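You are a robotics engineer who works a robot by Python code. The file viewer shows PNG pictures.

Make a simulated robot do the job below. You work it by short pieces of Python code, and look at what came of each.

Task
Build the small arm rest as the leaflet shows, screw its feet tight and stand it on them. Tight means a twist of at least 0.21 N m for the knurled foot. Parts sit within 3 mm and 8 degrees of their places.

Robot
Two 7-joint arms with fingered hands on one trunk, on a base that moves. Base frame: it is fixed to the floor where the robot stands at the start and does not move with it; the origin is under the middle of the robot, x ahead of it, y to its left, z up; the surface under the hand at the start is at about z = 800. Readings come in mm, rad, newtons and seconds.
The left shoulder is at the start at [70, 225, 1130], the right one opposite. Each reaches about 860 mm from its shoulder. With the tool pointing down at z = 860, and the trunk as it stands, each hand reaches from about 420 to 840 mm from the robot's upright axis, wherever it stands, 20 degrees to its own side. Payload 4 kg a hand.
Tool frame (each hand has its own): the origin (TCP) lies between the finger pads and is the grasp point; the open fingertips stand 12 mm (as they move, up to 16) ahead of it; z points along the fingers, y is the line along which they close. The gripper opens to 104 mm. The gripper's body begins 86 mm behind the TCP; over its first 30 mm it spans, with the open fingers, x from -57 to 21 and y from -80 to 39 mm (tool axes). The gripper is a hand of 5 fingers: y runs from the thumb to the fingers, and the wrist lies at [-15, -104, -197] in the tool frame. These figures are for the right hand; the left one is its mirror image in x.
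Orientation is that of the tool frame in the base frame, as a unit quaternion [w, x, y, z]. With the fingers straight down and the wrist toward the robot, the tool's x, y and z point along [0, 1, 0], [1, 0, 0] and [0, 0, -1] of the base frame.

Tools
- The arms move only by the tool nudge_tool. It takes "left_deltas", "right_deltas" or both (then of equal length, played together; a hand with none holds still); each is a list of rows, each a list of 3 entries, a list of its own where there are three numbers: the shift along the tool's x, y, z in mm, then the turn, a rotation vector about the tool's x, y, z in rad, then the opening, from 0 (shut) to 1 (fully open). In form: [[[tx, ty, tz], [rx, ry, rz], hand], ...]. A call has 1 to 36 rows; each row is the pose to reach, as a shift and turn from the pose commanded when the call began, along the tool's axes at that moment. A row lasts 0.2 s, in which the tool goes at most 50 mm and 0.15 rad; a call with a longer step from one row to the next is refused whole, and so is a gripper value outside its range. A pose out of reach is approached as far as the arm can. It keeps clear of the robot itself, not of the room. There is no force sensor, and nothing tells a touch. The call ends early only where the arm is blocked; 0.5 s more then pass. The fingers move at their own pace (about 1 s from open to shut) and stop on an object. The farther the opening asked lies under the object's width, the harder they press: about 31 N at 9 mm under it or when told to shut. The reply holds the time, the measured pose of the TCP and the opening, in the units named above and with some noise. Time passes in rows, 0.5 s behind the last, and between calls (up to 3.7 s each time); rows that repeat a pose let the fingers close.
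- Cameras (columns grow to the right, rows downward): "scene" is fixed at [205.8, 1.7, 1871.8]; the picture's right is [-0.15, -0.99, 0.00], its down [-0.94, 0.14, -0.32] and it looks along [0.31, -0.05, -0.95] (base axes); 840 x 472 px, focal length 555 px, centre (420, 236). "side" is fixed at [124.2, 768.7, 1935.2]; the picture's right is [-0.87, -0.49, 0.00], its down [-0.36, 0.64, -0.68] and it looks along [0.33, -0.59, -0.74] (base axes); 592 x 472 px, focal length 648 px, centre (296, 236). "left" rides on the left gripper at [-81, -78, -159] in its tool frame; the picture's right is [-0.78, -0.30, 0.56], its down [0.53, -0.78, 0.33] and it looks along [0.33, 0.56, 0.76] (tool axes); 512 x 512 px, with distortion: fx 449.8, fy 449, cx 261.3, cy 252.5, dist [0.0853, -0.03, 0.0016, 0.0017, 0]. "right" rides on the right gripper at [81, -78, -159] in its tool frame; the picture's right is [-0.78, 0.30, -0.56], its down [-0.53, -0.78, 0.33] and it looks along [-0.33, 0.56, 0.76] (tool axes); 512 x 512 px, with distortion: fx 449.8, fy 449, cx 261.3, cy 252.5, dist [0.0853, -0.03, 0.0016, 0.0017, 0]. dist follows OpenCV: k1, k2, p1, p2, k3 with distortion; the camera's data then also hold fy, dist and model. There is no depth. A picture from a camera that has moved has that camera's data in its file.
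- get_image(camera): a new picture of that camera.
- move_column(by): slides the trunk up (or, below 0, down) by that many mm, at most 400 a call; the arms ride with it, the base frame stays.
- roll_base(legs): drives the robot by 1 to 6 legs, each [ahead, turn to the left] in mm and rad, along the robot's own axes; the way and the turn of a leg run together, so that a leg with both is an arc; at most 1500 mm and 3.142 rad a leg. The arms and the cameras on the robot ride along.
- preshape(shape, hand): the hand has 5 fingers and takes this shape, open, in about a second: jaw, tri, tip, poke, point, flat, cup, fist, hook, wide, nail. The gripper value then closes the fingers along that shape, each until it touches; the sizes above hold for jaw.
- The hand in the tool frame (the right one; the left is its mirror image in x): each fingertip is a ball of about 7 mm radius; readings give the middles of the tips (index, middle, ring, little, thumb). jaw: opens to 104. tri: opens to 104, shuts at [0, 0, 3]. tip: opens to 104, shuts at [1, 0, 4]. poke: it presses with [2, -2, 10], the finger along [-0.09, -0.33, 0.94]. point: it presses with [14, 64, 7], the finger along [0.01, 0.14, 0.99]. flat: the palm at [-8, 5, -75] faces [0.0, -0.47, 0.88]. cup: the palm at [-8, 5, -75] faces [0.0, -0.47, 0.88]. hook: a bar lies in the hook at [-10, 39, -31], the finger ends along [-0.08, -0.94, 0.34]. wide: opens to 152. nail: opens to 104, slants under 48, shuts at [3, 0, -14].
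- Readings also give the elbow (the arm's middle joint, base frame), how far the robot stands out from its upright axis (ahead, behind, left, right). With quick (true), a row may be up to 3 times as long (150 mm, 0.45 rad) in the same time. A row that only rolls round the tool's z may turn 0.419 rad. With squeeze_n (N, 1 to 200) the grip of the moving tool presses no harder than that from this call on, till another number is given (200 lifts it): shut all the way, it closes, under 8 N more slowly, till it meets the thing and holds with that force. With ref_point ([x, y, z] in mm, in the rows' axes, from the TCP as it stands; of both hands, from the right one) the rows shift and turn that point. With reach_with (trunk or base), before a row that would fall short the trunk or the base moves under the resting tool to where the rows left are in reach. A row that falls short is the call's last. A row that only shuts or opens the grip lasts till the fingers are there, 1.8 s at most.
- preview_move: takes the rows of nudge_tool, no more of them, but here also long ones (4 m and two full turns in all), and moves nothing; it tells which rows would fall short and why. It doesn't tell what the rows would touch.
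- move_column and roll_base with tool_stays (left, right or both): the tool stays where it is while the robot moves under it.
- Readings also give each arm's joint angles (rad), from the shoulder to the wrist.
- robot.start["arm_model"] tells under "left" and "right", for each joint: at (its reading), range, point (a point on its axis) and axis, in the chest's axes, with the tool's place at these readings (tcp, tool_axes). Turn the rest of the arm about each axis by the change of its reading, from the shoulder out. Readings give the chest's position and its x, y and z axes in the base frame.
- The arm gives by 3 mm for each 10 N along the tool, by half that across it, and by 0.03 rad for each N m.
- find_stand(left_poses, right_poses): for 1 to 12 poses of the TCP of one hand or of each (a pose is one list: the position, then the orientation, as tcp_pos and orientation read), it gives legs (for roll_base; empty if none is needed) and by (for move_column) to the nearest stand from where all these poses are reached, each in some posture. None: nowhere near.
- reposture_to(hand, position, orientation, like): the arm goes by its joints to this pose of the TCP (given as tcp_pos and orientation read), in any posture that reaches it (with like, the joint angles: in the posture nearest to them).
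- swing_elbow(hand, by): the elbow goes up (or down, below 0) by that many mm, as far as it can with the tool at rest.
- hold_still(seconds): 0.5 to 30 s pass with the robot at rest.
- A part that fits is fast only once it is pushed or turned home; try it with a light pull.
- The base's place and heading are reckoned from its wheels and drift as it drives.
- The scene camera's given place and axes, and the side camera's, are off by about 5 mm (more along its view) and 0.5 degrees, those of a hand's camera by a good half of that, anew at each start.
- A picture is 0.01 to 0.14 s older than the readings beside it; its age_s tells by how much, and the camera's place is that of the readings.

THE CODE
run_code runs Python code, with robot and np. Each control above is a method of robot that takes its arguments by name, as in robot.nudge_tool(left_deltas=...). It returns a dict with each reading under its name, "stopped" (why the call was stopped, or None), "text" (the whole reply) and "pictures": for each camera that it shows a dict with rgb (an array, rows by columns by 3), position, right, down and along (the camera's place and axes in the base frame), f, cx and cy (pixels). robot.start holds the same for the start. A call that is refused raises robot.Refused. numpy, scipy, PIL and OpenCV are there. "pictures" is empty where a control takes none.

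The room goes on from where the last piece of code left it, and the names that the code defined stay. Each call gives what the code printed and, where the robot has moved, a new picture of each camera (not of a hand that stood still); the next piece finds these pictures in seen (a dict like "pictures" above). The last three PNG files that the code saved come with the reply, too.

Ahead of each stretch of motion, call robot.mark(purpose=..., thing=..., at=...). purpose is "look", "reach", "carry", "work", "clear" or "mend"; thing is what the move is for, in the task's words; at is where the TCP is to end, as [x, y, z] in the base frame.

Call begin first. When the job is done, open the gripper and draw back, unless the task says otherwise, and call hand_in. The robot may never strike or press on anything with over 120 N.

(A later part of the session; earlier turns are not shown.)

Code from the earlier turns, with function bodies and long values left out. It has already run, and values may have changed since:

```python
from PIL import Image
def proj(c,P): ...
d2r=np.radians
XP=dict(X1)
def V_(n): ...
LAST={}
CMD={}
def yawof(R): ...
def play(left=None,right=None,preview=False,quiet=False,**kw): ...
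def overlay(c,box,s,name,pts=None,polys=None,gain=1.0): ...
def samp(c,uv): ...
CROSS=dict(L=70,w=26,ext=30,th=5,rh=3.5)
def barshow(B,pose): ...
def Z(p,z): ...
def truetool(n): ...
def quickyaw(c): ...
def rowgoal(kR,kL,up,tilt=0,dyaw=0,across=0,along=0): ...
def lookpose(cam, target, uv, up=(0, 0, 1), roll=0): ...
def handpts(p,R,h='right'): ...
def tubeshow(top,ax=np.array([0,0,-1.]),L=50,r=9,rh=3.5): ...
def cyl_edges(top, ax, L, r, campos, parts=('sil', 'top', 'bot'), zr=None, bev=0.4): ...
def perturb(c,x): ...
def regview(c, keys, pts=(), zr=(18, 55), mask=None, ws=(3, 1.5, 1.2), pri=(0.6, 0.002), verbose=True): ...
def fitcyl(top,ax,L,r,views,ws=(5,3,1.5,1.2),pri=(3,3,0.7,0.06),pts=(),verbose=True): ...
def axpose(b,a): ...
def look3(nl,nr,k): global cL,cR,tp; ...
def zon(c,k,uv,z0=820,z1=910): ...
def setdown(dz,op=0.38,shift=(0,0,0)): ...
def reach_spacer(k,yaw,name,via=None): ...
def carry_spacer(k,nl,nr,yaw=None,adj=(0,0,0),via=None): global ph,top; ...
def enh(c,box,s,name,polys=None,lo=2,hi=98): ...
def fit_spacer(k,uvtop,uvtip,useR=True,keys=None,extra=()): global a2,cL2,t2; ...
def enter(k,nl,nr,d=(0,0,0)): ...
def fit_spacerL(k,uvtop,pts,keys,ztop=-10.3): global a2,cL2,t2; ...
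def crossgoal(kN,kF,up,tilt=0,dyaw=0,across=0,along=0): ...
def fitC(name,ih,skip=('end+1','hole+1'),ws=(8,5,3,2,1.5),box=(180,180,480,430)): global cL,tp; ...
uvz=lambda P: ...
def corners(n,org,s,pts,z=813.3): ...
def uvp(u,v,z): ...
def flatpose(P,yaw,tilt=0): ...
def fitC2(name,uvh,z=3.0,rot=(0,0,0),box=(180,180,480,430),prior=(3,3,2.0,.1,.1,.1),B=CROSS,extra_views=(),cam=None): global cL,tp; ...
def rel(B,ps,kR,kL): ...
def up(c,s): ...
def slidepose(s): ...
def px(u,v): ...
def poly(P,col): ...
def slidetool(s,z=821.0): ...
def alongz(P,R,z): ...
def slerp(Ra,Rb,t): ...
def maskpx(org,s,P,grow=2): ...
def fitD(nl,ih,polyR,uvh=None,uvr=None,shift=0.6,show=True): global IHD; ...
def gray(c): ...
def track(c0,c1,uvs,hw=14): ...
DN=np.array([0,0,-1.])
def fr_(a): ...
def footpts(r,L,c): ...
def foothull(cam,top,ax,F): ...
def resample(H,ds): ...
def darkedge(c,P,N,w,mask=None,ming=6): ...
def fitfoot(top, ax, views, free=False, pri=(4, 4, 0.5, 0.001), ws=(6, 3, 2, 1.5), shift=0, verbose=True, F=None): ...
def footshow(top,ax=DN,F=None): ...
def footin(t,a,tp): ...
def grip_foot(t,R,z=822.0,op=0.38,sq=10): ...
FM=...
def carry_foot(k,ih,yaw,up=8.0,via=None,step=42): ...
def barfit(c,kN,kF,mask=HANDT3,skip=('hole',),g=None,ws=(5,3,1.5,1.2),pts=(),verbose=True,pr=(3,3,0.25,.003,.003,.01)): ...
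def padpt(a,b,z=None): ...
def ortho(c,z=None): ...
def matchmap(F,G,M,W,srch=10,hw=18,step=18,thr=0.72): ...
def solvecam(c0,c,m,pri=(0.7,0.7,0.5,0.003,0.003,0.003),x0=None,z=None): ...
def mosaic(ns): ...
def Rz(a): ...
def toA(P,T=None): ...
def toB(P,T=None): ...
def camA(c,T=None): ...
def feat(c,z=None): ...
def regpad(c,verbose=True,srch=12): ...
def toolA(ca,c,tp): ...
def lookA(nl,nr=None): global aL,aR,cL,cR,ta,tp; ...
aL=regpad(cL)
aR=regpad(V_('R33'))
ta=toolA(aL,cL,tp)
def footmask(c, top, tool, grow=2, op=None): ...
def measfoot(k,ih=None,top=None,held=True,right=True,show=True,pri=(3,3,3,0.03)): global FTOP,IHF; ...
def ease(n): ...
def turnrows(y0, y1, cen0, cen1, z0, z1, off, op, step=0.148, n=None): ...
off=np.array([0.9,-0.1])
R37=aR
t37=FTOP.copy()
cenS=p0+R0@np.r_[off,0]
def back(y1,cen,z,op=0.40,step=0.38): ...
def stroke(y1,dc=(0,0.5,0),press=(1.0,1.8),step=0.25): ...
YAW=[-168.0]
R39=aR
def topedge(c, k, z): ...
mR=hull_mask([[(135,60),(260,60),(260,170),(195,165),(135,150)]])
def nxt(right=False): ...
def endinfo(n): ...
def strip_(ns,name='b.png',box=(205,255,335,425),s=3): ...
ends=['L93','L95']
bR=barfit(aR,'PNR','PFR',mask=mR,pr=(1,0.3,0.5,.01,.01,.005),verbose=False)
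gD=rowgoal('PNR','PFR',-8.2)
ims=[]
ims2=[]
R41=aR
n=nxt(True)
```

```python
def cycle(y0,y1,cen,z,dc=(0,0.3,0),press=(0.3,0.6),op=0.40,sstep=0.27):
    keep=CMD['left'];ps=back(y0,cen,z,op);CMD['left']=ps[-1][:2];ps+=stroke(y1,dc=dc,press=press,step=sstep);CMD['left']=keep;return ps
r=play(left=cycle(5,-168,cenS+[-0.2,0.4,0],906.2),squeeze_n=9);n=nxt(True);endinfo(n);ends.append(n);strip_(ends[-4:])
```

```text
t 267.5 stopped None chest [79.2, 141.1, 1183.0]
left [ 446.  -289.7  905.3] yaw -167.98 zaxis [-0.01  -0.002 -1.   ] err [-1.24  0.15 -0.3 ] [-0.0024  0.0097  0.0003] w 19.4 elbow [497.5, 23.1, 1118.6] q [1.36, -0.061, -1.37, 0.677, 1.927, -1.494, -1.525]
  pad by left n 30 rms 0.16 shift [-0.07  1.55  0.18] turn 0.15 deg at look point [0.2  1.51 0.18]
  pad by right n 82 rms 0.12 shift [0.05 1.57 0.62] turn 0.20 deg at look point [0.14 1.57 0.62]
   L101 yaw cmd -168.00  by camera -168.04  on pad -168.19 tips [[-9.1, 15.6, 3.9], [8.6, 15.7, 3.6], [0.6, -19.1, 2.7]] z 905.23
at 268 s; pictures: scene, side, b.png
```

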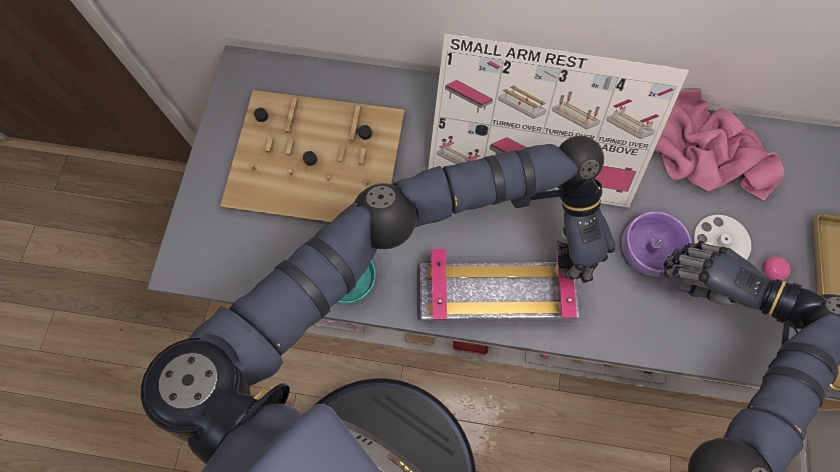

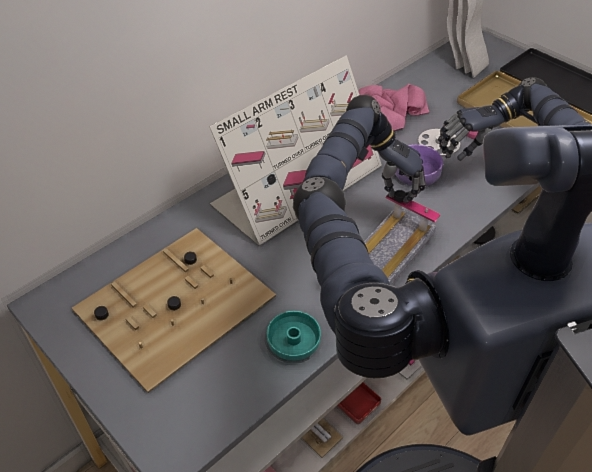

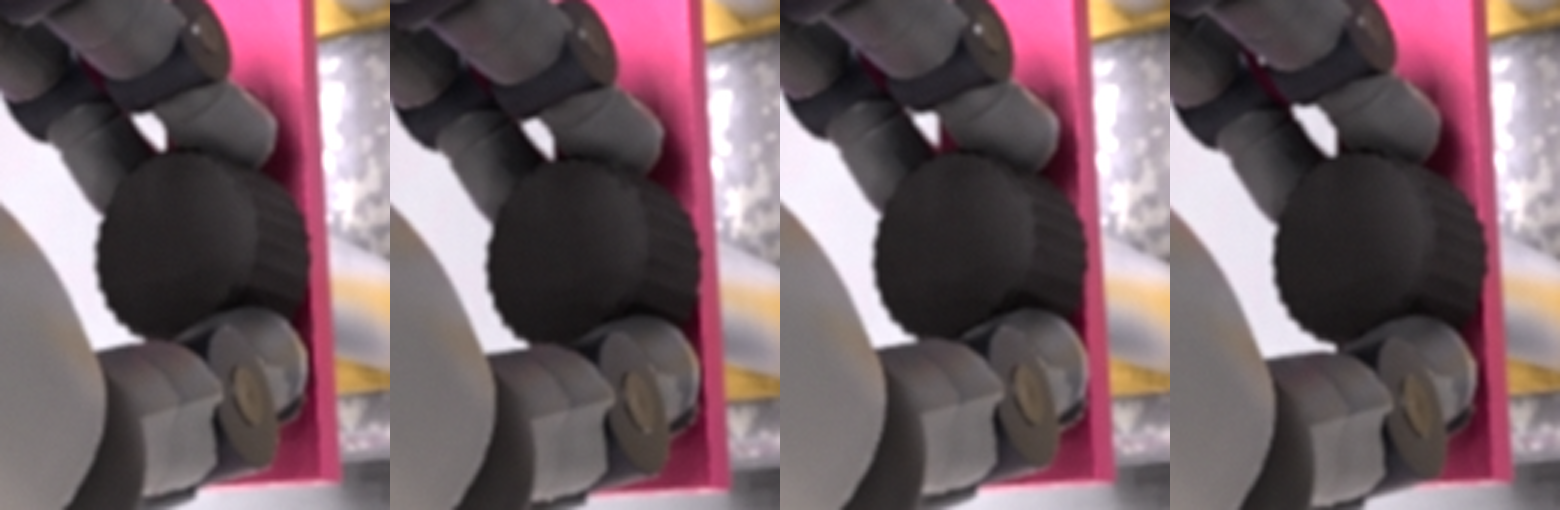

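```python
r=play(left=back(5,cenS+[-0.2,0.6,0],906.0),squeeze_n=9)
n=nxt(True);print('tool',ta[0]-XP['PFR_top'],yawof(ta[1]));measfoot('PFR',top=FTOP-[0,0,1],held=False,pri=(3,3,3,0.01));print(FTOP-t37,topedge(aR,'PFR',907.3).round(2))
bR=barfit(aR,'PNR','PFR',mask=mR,pr=(1,0.3,0.5,.01,.01,.005),verbose=False);rel(CROSS,bR,'PNR','PFR')
ims=[]
for c in(R39,R41,aR):
    u=proj(c,Z(XP['PFR_top'],895))[0].round().astype(int);ims.append(overlay(c,(u[0]-35,u[1]-35,u[0]+45,u[1]+45),6,None,gain=2.2))
Image.fromarray(np.hstack(ims)).save('b.png')
```

```text
t 271.1 stopped None chest [80.0, 141.0, 1182.1]
left [ 446.8 -291.9  906.9] yaw 4.94 zaxis [-0.004 -0.004 -1.   ] err [-0.91 -0.21  0.9 ] [-0.0044  0.0041 -0.001 ] w 41.0 elbow [468.9, -3.5, 1119.6] q [1.384, -0.171, -1.569, 1.154, 0.833, -1.857, 2.068]
  pad by left n 85 rms 0.11 shift [0.53 1.09 0.63] turn 0.21 deg at look point [0.6  1.07 0.63]
  pad by right n 59 rms 0.13 shift [1.   1.28 0.66] turn 0.30 deg at look point [1.05 1.28 0.66]
tool [-0.71 -0.95  6.99] 4.661127195519051
 foot [ 446.24 -292.71  907.46] axis [ 0.01 -0.   -1.  ]  [(69, 0.11, 0.48), (21, 0.03, 0.43)] sd [0.09 0.11 0.1  0.01 0.01] shift []
  foot in hand [ 0.87  0.48 -1.19] axis [0.   0.01 1.  ]
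  bottom centre minus stud tip [-0.19 -0.07 -7.93]  gap to bar 0.46
[-0.13 -0.11 -2.93] [  nan   nan   nan 908.1 907.6 907.4 907.4 907.4 907.4 907.3 907.4 907.3]
across,along,up  PFR [ 0.02 -0.47 -8.54] PNR [-0.02 -0.38 -7.74] roll 0.52
at 271 s; pictures: scene, left, side, a.png, b.png
```

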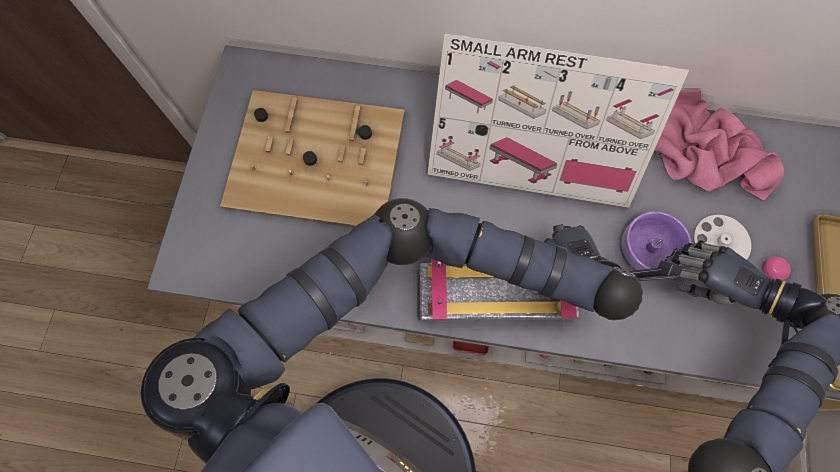

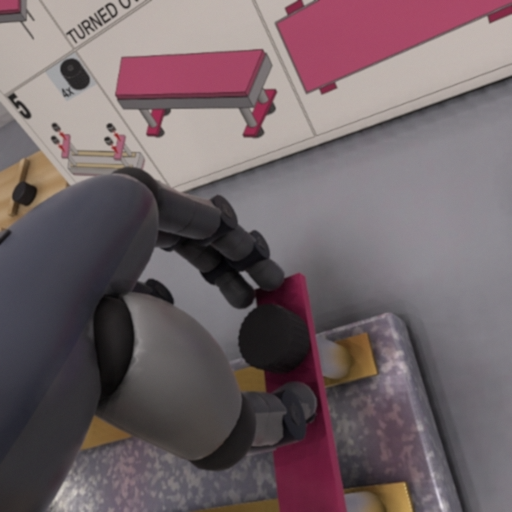

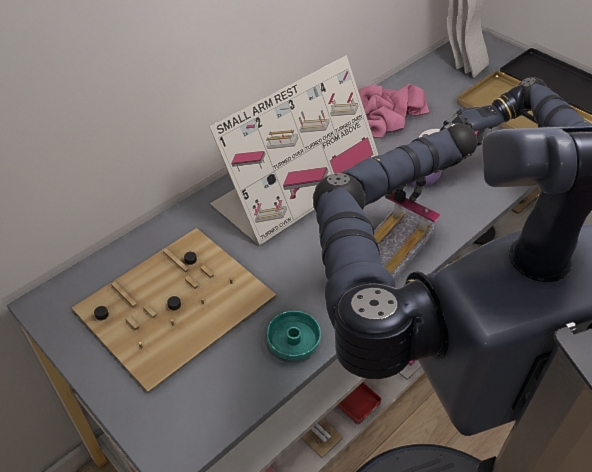

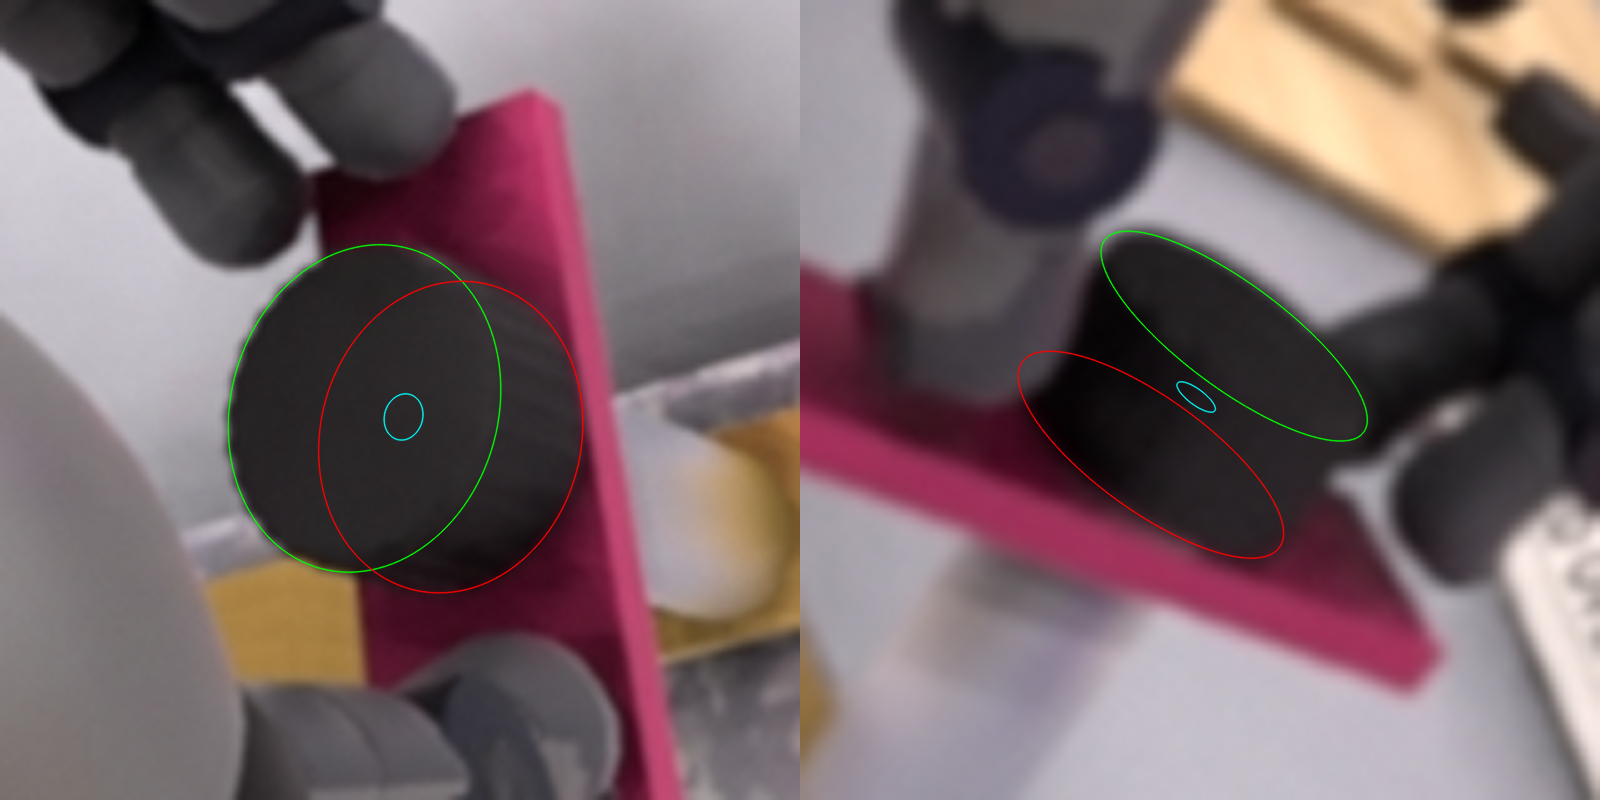

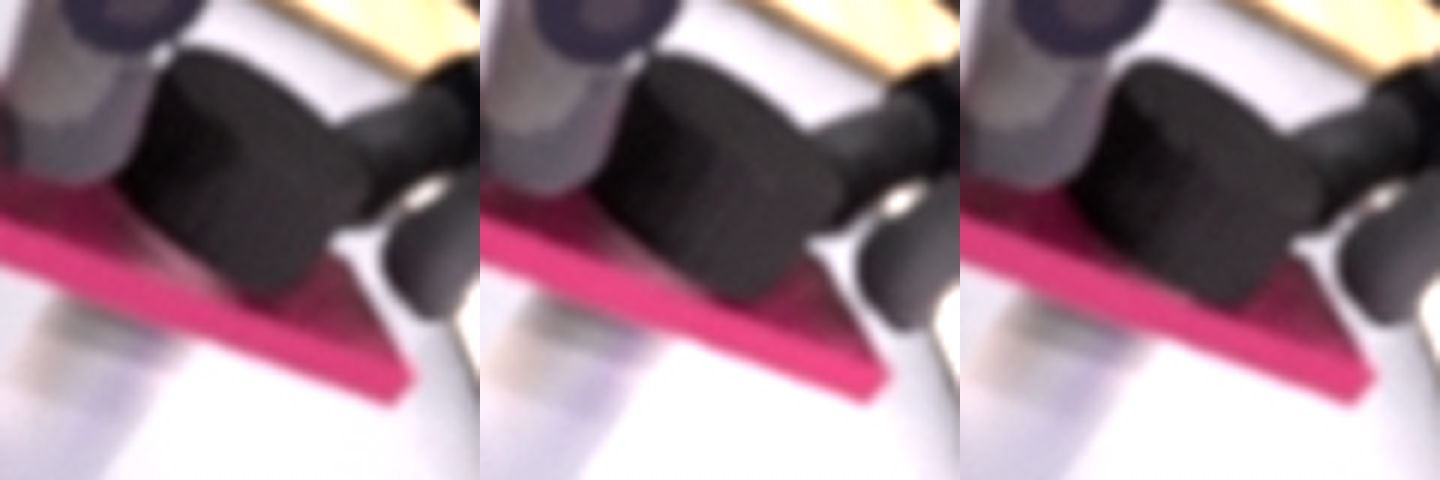

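```python
def rimprofile(c,top,R,az,mask=None):
    # radial offset of the outline at the top rim, by azimuth in the frame R (tool axes)
    N=np.cos(az)[:,None]*R[:,0]+np.sin(az)[:,None]*R[:,1];rs=np.arange(11.5,16.01,0.05);P=top+[0,0,-0.9]+N[:,None,:]*rs[None,:,None]
    u=proj(c,P.reshape(-1,3)).reshape(len(az),len(rs),2);I=samp(c,u).max(2);lo=I[:,:10].mean(1);hi=I[:,-10:].mean(1)
    e=rs[-1]-((I-lo[:,None])/np.maximum(hi-lo,1)[:,None]).sum(1)*0.05
    return e,hi-lo
def knurl(n,top_tool=None,az=(-38,42),NT=None,plot=False):
    c=V_(n);p,R=truetool(n)
    t,a=fitfoot(p+R@(top_tool if top_tool is not None else np.array([1.0,0.2,-2.0])),DN,[(c,FM,0.3)],pri=(3,3,0.2,0.001),verbose=False,ws=(4,2))
    A=d2r(np.arange(*az,0.5));e,ct=rimprofile(c,t,R,A);w=np.clip((ct-15)/30,0,1);out=[]
    for N in ([NT] if NT else np.arange(20,45)):
        B=np.c_[np.cos(N*A),np.sin(N*A),np.ones(len(A)),A,A**2,A**3];s=np.linalg.lstsq(B*w[:,None],e*w,rcond=None)[0]
        out.append((N,np.hypot(*s[:2]),(np.degrees(np.arctan2(s[1],s[0]))/N)%(360/N)))
    if plot: print(np.round(e[::2],2),np.round(ct[::8]))
    return out[0] if NT else sorted(out,key=lambda o:-o[1])[:3]
for n in ['L87','L88','L89','L90','L91','L92','L93','L94','L95','L96','L97','L98','L99','L100','L101','L102']:
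    print(n,[(int(a),round(b,3),round(c_,1)) for a,b,c_ in knurl(n)])
```

```text
L87 [(27, np.float64(0.135), np.float64(1.3)), (26, np.float64(0.131), np.float64(1.3)), (28, np.float64(0.129), np.float64(1.4))]
L88 [(27, np.float64(0.163), np.float64(10.9)), (26, np.float64(0.152), np.float64(11.7)), (28, np.float64(0.142), np.float64(10.4))]
L89 [(28, np.float64(0.097), np.float64(12.1)), (27, np.float64(0.097), np.float64(12.3)), (29, np.float64(0.093), np.float64(12.2))]
L90 [(27, np.float64(0.153), np.float64(12.9)), (26, np.float64(0.142), np.float64(13.4)), (28, np.float64(0.141), np.float64(12.6))]
L91 [(27, np.float64(0.216), np.float64(10.3)), (28, np.float64(0.209), np.float64(9.5)), (26, np.float64(0.18), np.float64(11.4))]
L92 [(28, np.float64(0.168), np.float64(1.3)), (27, np.float64(0.16), np.float64(1.5)), (29, np.float64(0.142), np.float64(1.1))]
L93 [(27, np.float64(0.157), np.float64(10.8)), (26, np.float64(0.15), np.float64(11.6)), (28, np.float64(0.135), np.float64(10.2))]
L94 [(28, np.float64(0.146), np.float64(7.5)), (29, np.float64(0.138), np.float64(7.1)), (27, np.float64(0.137), np.float64(8.2))]
L95 [(28, np.float64(0.103), np.float64(11.8)), (27, np.float64(0.101), np.float64(11.8)), (29, np.float64(0.098), np.float64(11.9))]
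L96 [(28, np.float64(0.128), np.float64(5.0)), (27, np.float64(0.122), np.float64(5.1)), (29, np.float64(0.111), np.float64(5.1))]
L97 [(25, np.float64(0.124), np.float64(13.8)), (26, np.float64(0.123), np.float64(12.7)), (20, np.float64(0.113), np.float64(7.0))]
L98 [(30, np.float64(0.197), np.float64(6.1)), (29, np.float64(0.19), np.float64(6.6)), (31, np.float64(0.17), np.float64(5.4))]
L99 [(29, np.float64(0.168), np.float64(12.3)), (28, np.float64(0.158), np.float64(12.8)), (30, np.float64(0.152), np.float64(11.8))]
L100 [(31, np.float64(0.162), np.float64(3.8)), (30, np.float64(0.158), np.float64(4.4)), (32, np.float64(0.137), np.float64(3.1))]
L101 [(29, np.float64(0.148), np.float64(5.1)), (28, np.float64(0.138), np.float64(5.1)), (30, np.float64(0.136), np.float64(5.2))]
L102 [(30, np.float64(0.134), np.float64(1.0)), (29, np.float64(0.131), np.float64(0.7)), (28, np.float64(0.128), np.float64(0.1))]
at 271 s; pictures: none, as the robot has not moved
```

```python
PADT=(aL['T']+aR['T'])/2;R44=aR
r=play(left=stroke(-145,dc=(-0.2,0.3,0),press=(0.2,0.4)),squeeze_n=4);n=nxt(True);endinfo(n);ends.append(n);strip_(ends[-4:]);print(knurl(n,NT=28))
```

```text
t 275.1 stopped None chest [79.4, 140.9, 1181.1]
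left [ 446.4 -290.7  905.7] yaw -144.92 zaxis [-0.003 -0.005 -1.   ] err [-0.33 -0.88  0.1 ] [-0.0053  0.0028  0.0013] w 18.7 elbow [538.1, 67.5, 1111.6] q [1.347, 0.133, -1.424, 1.051, 1.862, -1.176, -1.018]
  pad by left n 31 rms 0.15 shift [0.28 1.24 0.1 ] turn 0.26 deg at look point [0.78 1.18 0.1 ]
  pad by right n 78 rms 0.12 shift [0.56 1.88 0.51] turn 0.30 deg at look point [0.69 1.87 0.51]
   L103 yaw cmd -145.00  by camera -144.96  on pad -145.22 tips [[-8.6, 14.7, 4.6], [8.5, 15.5, 4.7], [0.2, -20.8, 2.8]] z 905.43
(28, np.float64(0.1535789875910281), np.float64(7.387851444101327))
at 275 s; pictures: scene, left, side, b.png
```

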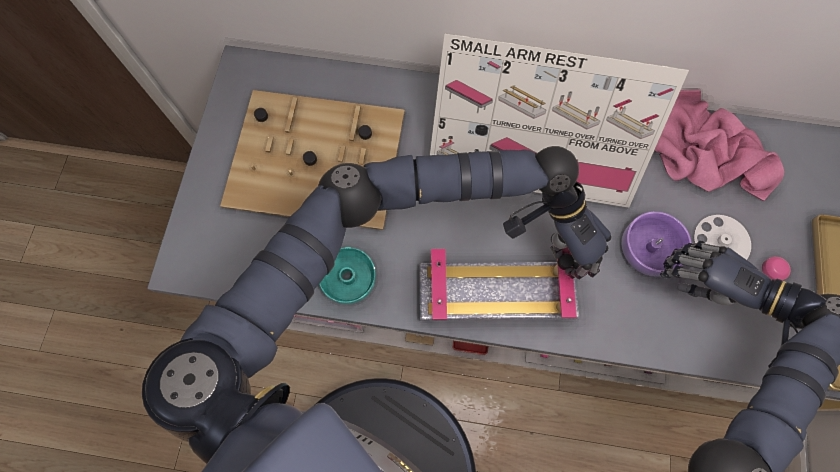

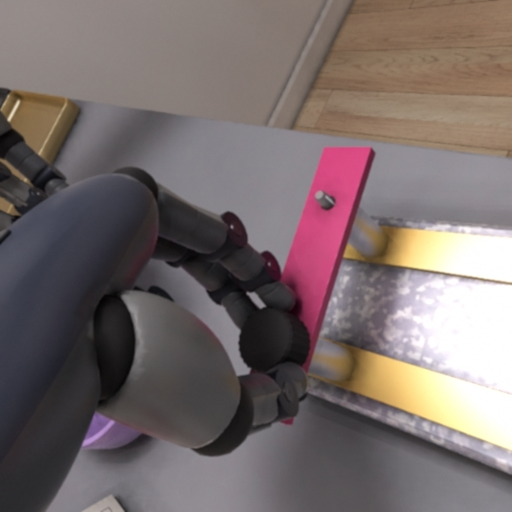

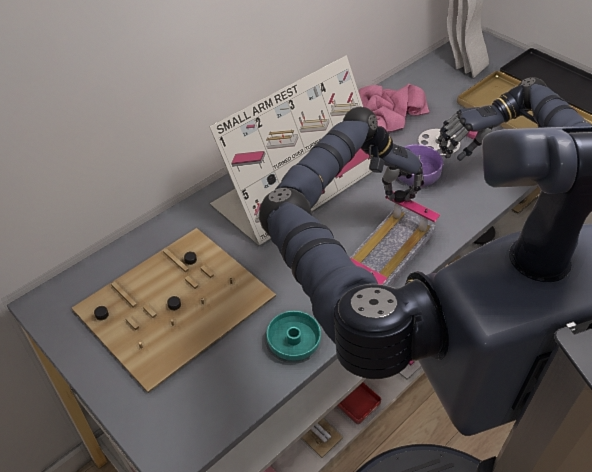

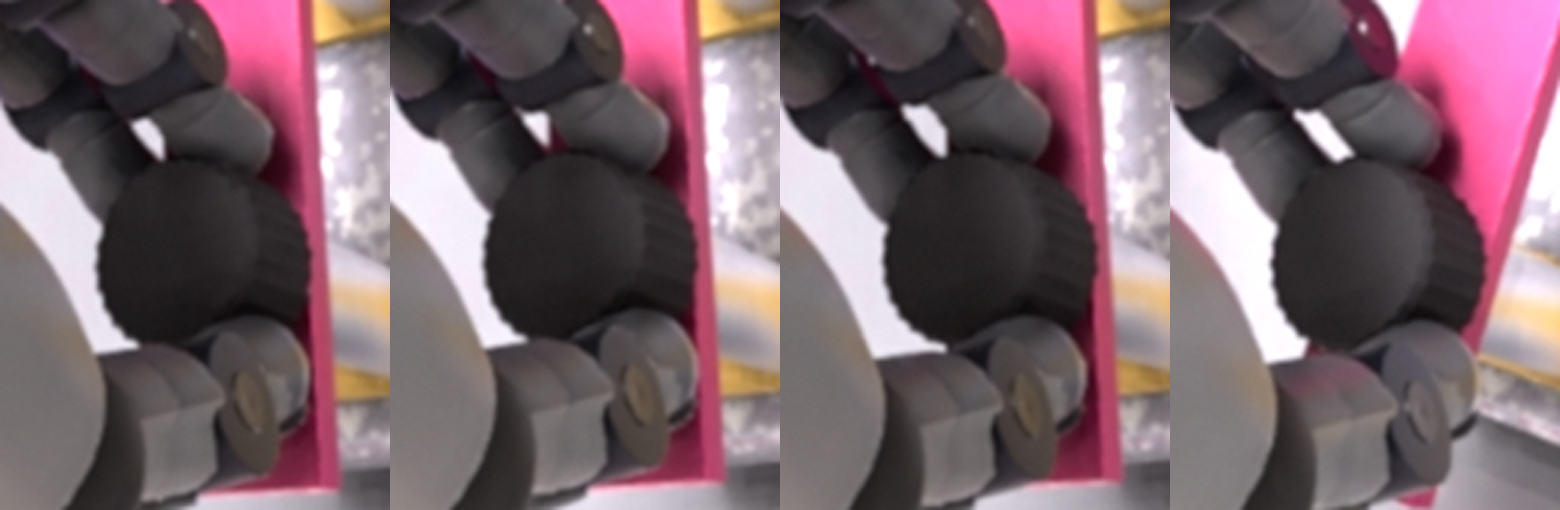

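```python
def twist(dy,sq,n=None,pre=1,dz=0.0):
    p0,R0=CMD['left'];c0=p0+R0@np.r_[off,0];y0=YAW[0];YAW[0]=y0+dy
    ps=[(p0,R0,0.0)]*pre+turnrows(y0,y0+dy,c0,c0,p0[2],p0[2]+dz,off,0.0,n=n or max(2,int(abs(dy)/5)))
    return play(left=ps,squeeze_n=sq,quiet=True)
r=twist(-19.3,14);n=nxt(True);endinfo(n);ends.append(n);strip_(ends[-4:]);print(knurl(n,NT=28),LAST['left_grip_width'])
```

```text
pad by left n 31 rms 0.15 shift [0.77 0.87 0.51] turn 0.34 deg at look point [1.37 0.79 0.51]
  pad by right n 81 rms 0.12 shift [1.38 1.42 0.19] turn 0.44 deg at look point [1.59 1.41 0.19]
   L104 yaw cmd -164.30  by camera -164.62  on pad -164.95 tips [[-8.8, 12.7, 3.6], [9.1, 14.7, 3.3], [-0.6, -20.1, 2.8]] z 905.47
(28, np.float64(0.24323941591459955), np.float64(7.58250588923461)) 17.6
at 276 s; pictures: scene, left, side, b.png
```

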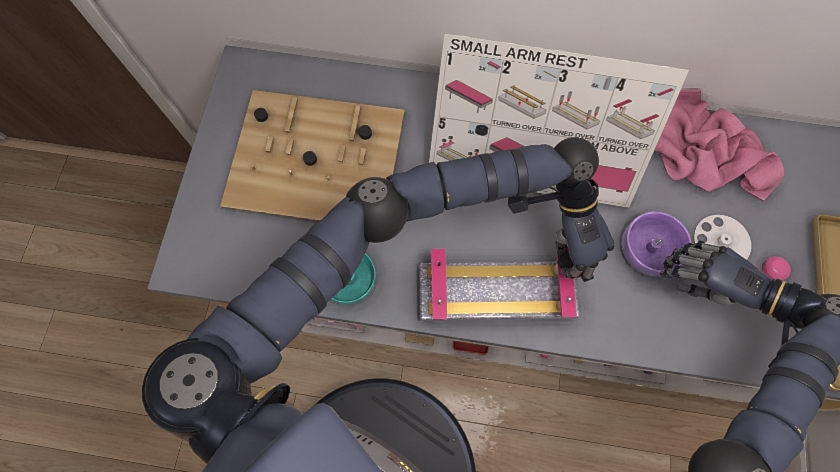

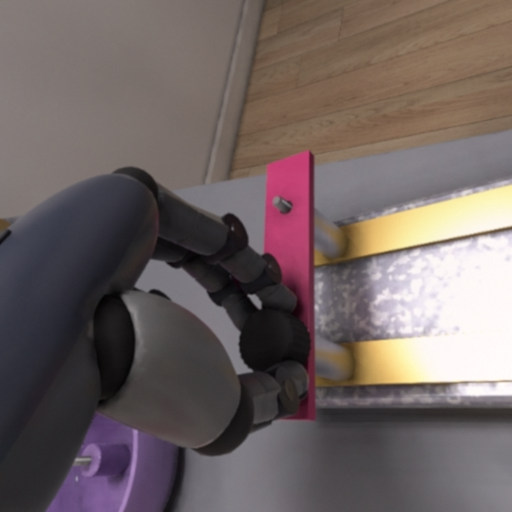

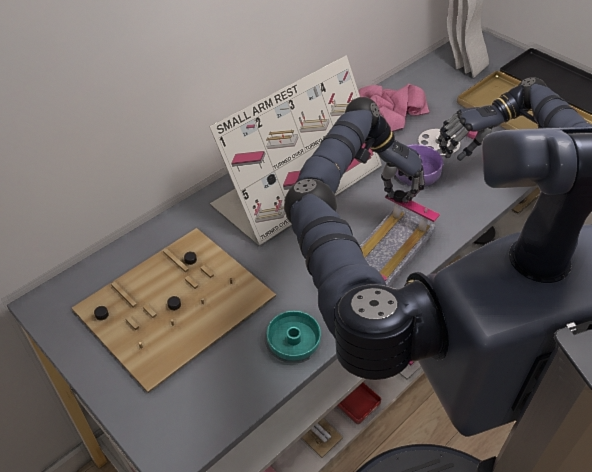

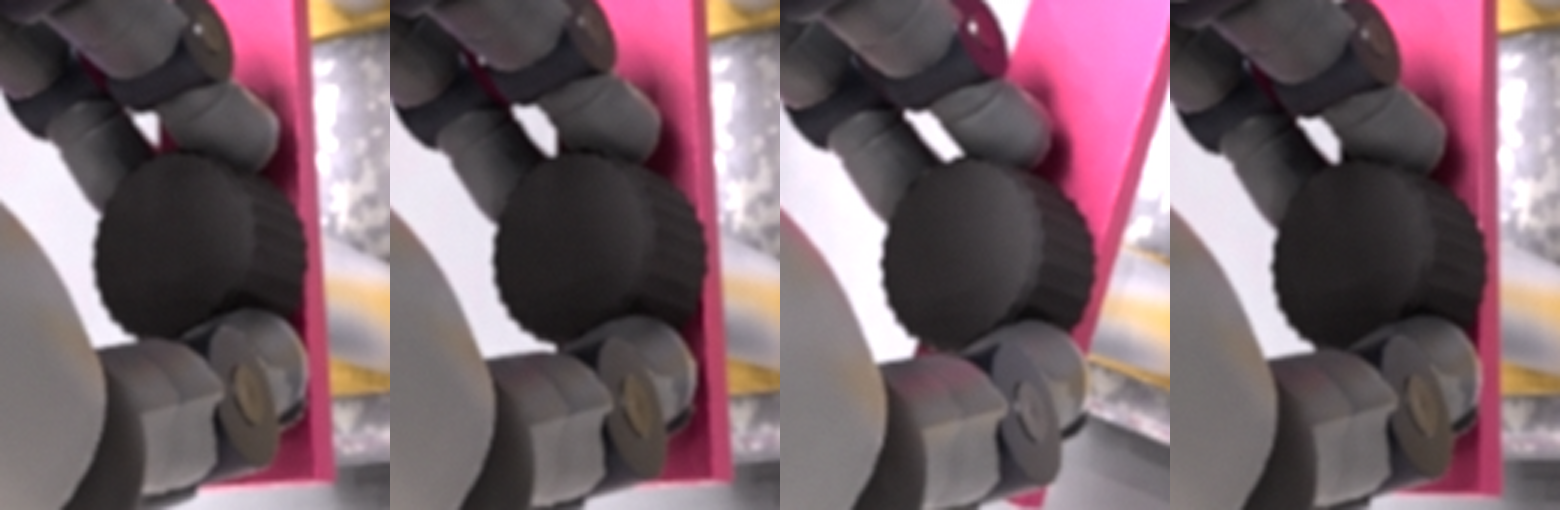

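```python
PADT=(aL['T']+aR['T'])/2
r=play(left=back(5,cenS+[0.3,0.6,0],905.6),squeeze_n=4)
n=nxt(True);print('tool',ta[0]-XP['PFR_top'],yawof(ta[1]));measfoot('PFR',top=FTOP-[0,0,.5],held=False,pri=(3,3,3,0.01));print(FTOP-t37,topedge(aR,'PFR',907.0).round(2))
bR=barfit(aR,'PNR','PFR',mask=mR,pr=(1,0.3,0.5,.01,.01,.005),verbose=False);rel(CROSS,bR,'PNR','PFR');print(knurl(n,NT=28))
ims=[]
for c in(R41,R44,aR):
    u=proj(c,Z(XP['PFR_top'],895))[0].round().astype(int);ims.append(overlay(c,(u[0]-35,u[1]-35,u[0]+45,u[1]+45),6,None,gain=2.2))
Image.fromarray(np.hstack(ims)).save('b.png')
```

```text
t 279.6 stopped None chest [79.9, 141.2, 1182.5]
left [ 448.8 -292.7  905.6] yaw 4.94 zaxis [-0.001 -0.004 -1.   ] err [ 0.59 -1.01  0.  ] [-0.0043  0.0012 -0.001 ] w 40.7 elbow [464.9, 0.1, 1119.8] q [1.374, -0.171, -1.56, 1.15, 0.813, -1.862, 2.063]
  pad by left n 84 rms 0.10 shift [ 1.78  0.92 -0.07] turn 0.44 deg at look point [ 1.91  0.89 -0.07]
  pad by right n 55 rms 0.13 shift [1.32 1.63 0.26] turn 0.49 deg at look point [1.4  1.63 0.26]
tool [-0.76 -1.2   6.66] 4.566047874058166
 foot [ 446.31 -292.55  906.85] axis [-0. -0. -1.]  [(63, 0.01, 0.4), (19, -0.03, 0.5)] sd [0.1  0.1  0.1  0.01 0.01] shift []
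  foot in hand [ 1.28  0.64 -0.9 ] axis [ 0. -0.  1.]
  bottom centre minus stud tip [-0.29  0.09 -8.54]  gap to bar -0.15
[-0.07  0.05 -3.54] [   nan    nan    nan 906.9  906.8  906.6  906.7  906.7  906.61 906.61 906.71 906.71]
across,along,up  PFR [-0.16 -0.2  -8.99] PNR [ 0.02 -0.11 -8.03] roll 0.46
(28, np.float64(0.1204966741782458), np.float64(9.509241342690895))
at 280 s; pictures: scene, left, side, a.png, b.png
```

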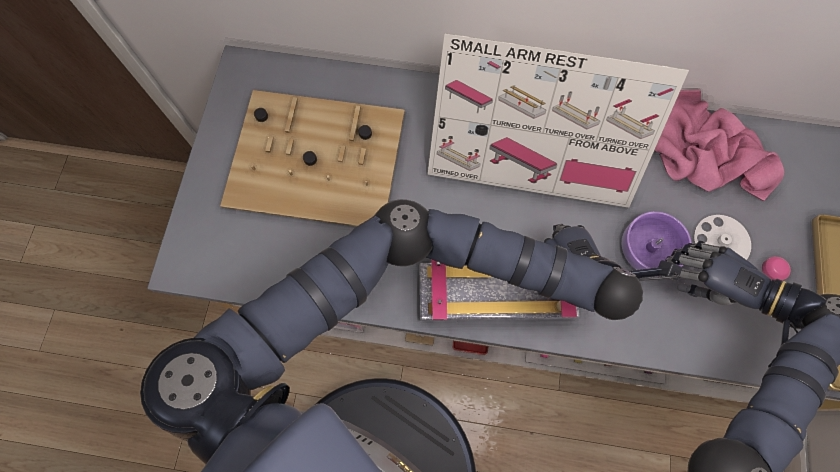

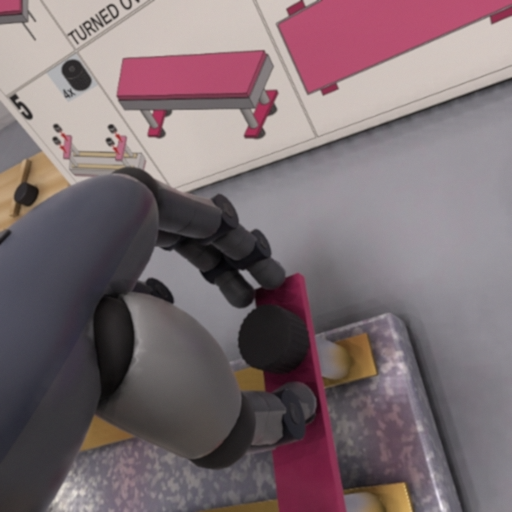

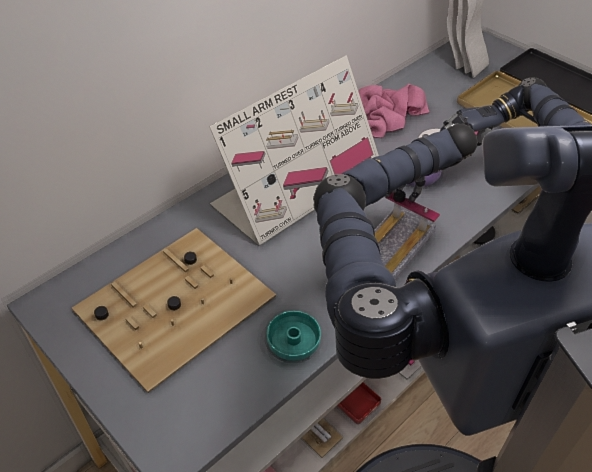

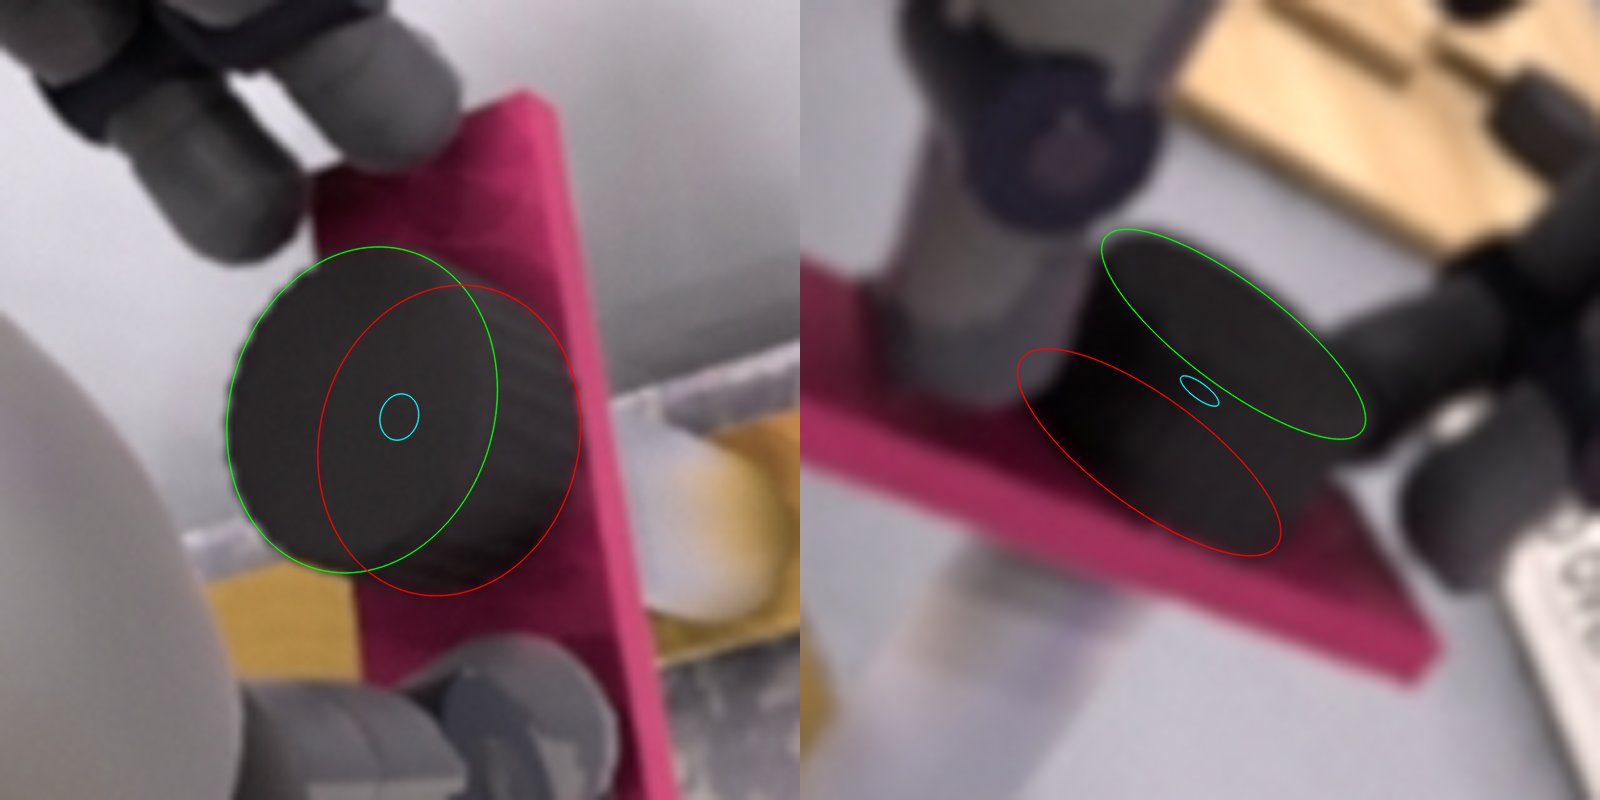

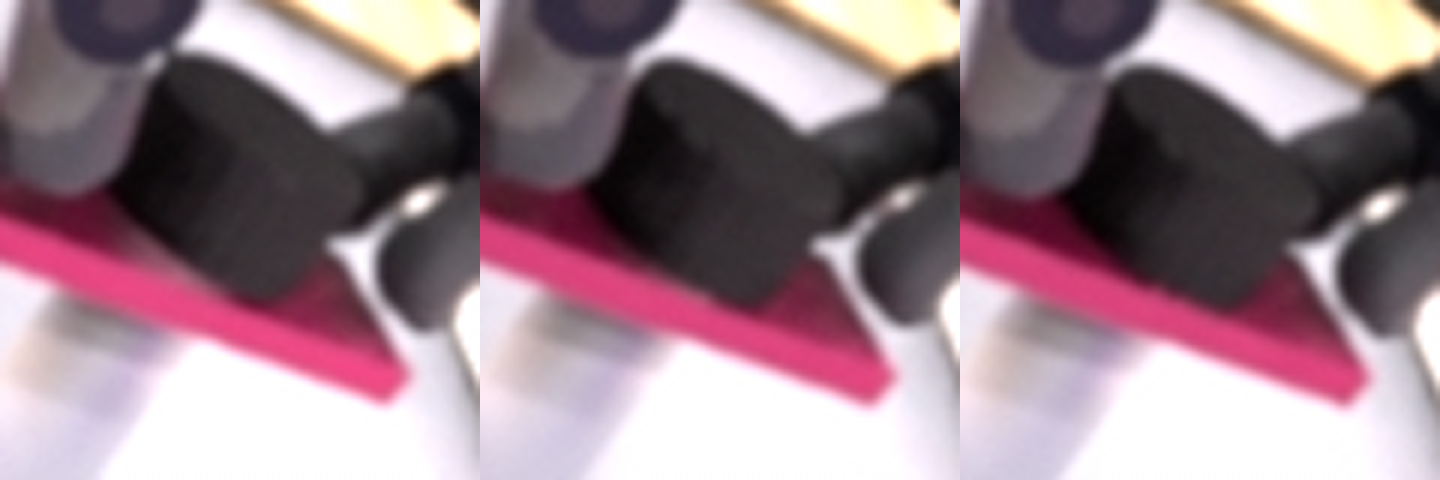

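```python
PADT=(aL['T']+aR['T'])/2;R47=aR
r=play(left=stroke(-110,dc=(0.0,0.3,0),press=(0.1,0.2)),squeeze_n=4,quiet=True);n=nxt(True);endinfo(n);ends.append(n);print(knurl(n,NT=28))
r=twist(-19.3,14);n=nxt(True);endinfo(n);ends.append(n);strip_(ends[-4:]);print(knurl(n,NT=28),LAST['left_grip_width'])
```

```text
pad by left n 42 rms 0.17 shift [ 1.46  1.35 -0.33] turn 0.43 deg at look point [ 2.1   1.3  -0.33]
  pad by right n 81 rms 0.12 shift [ 1.75  0.88 -0.23] turn 0.45 deg at look point [ 1.96  0.87 -0.23]
   L106 yaw cmd -110.00  by camera -110.35  on pad -110.78 tips [[-9.3, 13.4, 4.0], [9.4, 17.9, 3.8], [-1.0, -20.1, 3.3]] z 904.55
(28, np.float64(0.14584096498662147), np.float64(2.0611860278009737))
  pad by left n 36 rms 0.14 shift [0.98 0.75 0.35] turn 0.54 deg at look point [1.95 0.64 0.35]
  pad by right n 78 rms 0.12 shift [1.93 1.63 0.2 ] turn 0.66 deg at look point [2.26 1.62 0.2 ]
   L107 yaw cmd -129.30  by camera -129.28  on pad -129.82 tips [[-9.4, 13.1, 3.8], [8.1, 16.2, 3.9], [-1.2, -19.1, 2.7]] z 904.77
(28, np.float64(0.14242786359822607), np.float64(2.5162692661416277)) 17.2
at 284 s; pictures: scene, left, side, b.png
```

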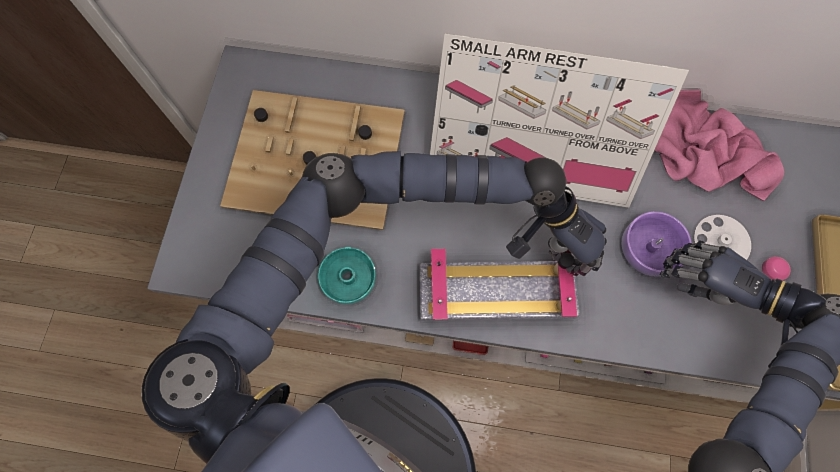

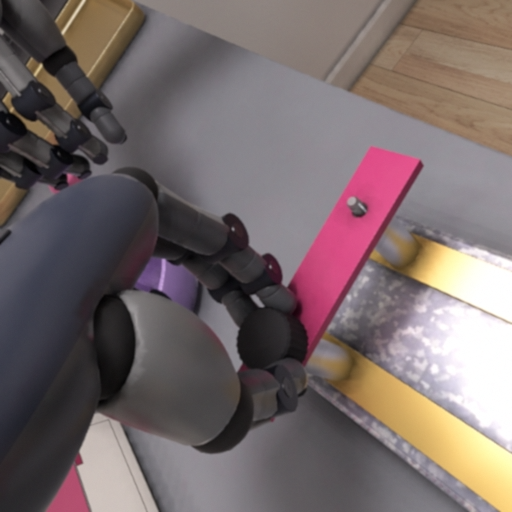

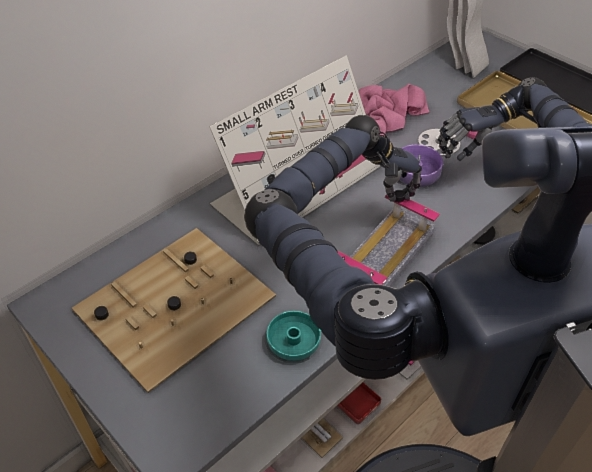

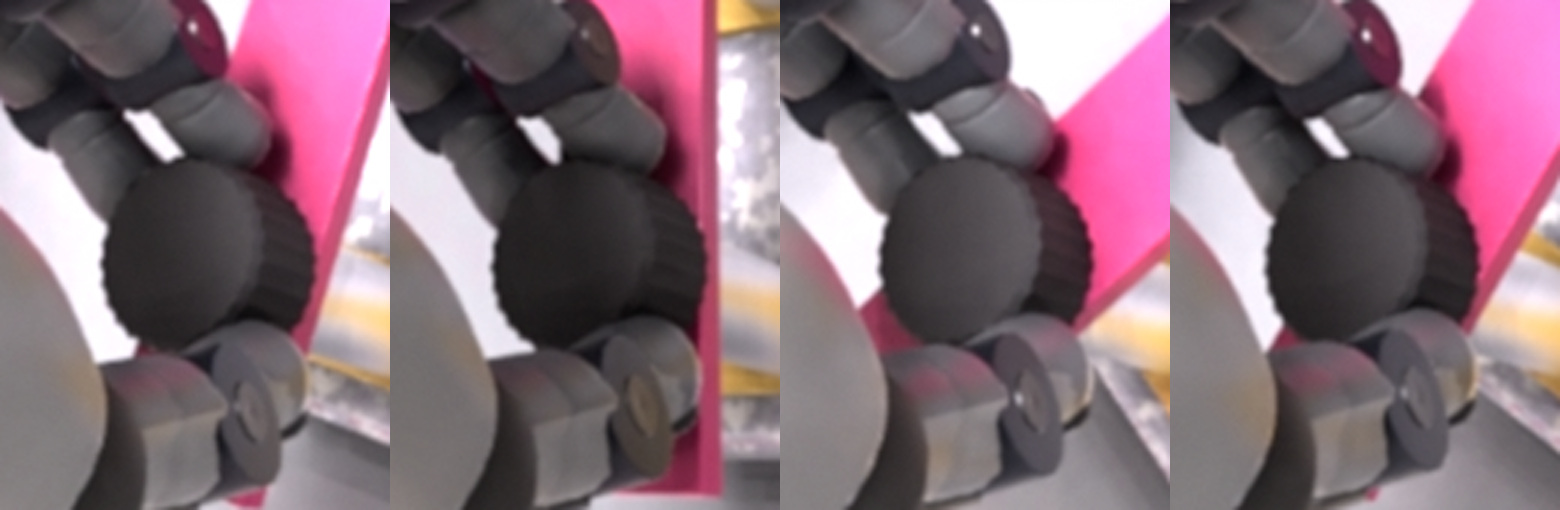

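```python
def dph(a,b): return (b-a+360/56)%(360/28)-360/56
ph=knurl(n,NT=28)[2];th=aL['T'][2]
for i in range(2):
    r=twist(-19.3,14,pre=0);n=nxt(True);endinfo(n);ends.append(n);k_=knurl(n,NT=28);print(k_,'phase change %.1f'%dph(ph,k_[2]))
    if abs(dph(ph,k_[2]))>2.5 or abs(np.degrees(aL['T'][2]-th))>1: break
    ph=k_[2]
strip_(ends[-4:])
```

```text
pad by left n 36 rms 0.12 shift [ 0.59 -0.46  0.23] turn 0.43 deg at look point [ 1.39 -0.56  0.23]
  pad by right n 83 rms 0.11 shift [1.03 0.5  0.33] turn 0.48 deg at look point [1.23 0.49 0.33]
   L108 yaw cmd -148.60  by camera -148.90  on pad -149.34 tips [[-9.4, 13.1, 3.8], [8.1, 16.2, 3.9], [-0.2, -19.3, 3.0]] z 904.44
(28, np.float64(0.054138087448908016), np.float64(1.200011866987338)) phase change -1.3
  pad by left n 29 rms 0.16 shift [0.56 0.25 0.03] turn 0.23 deg at look point [0.98 0.19 0.03]
  pad by right n 81 rms 0.13 shift [1.01 0.46 0.26] turn 0.39 deg at look point [1.19 0.46 0.26]
   L109 yaw cmd -167.90  by camera -167.98  on pad -168.21 tips [[-9.4, 13.1, 3.8], [8.1, 16.2, 3.9], [-0.2, -19.3, 3.0]] z 904.20
(28, np.float64(0.06495884163749832), np.float64(2.034952978403054)) phase change 0.8
at 286 s; pictures: scene, left, side, b.png
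```

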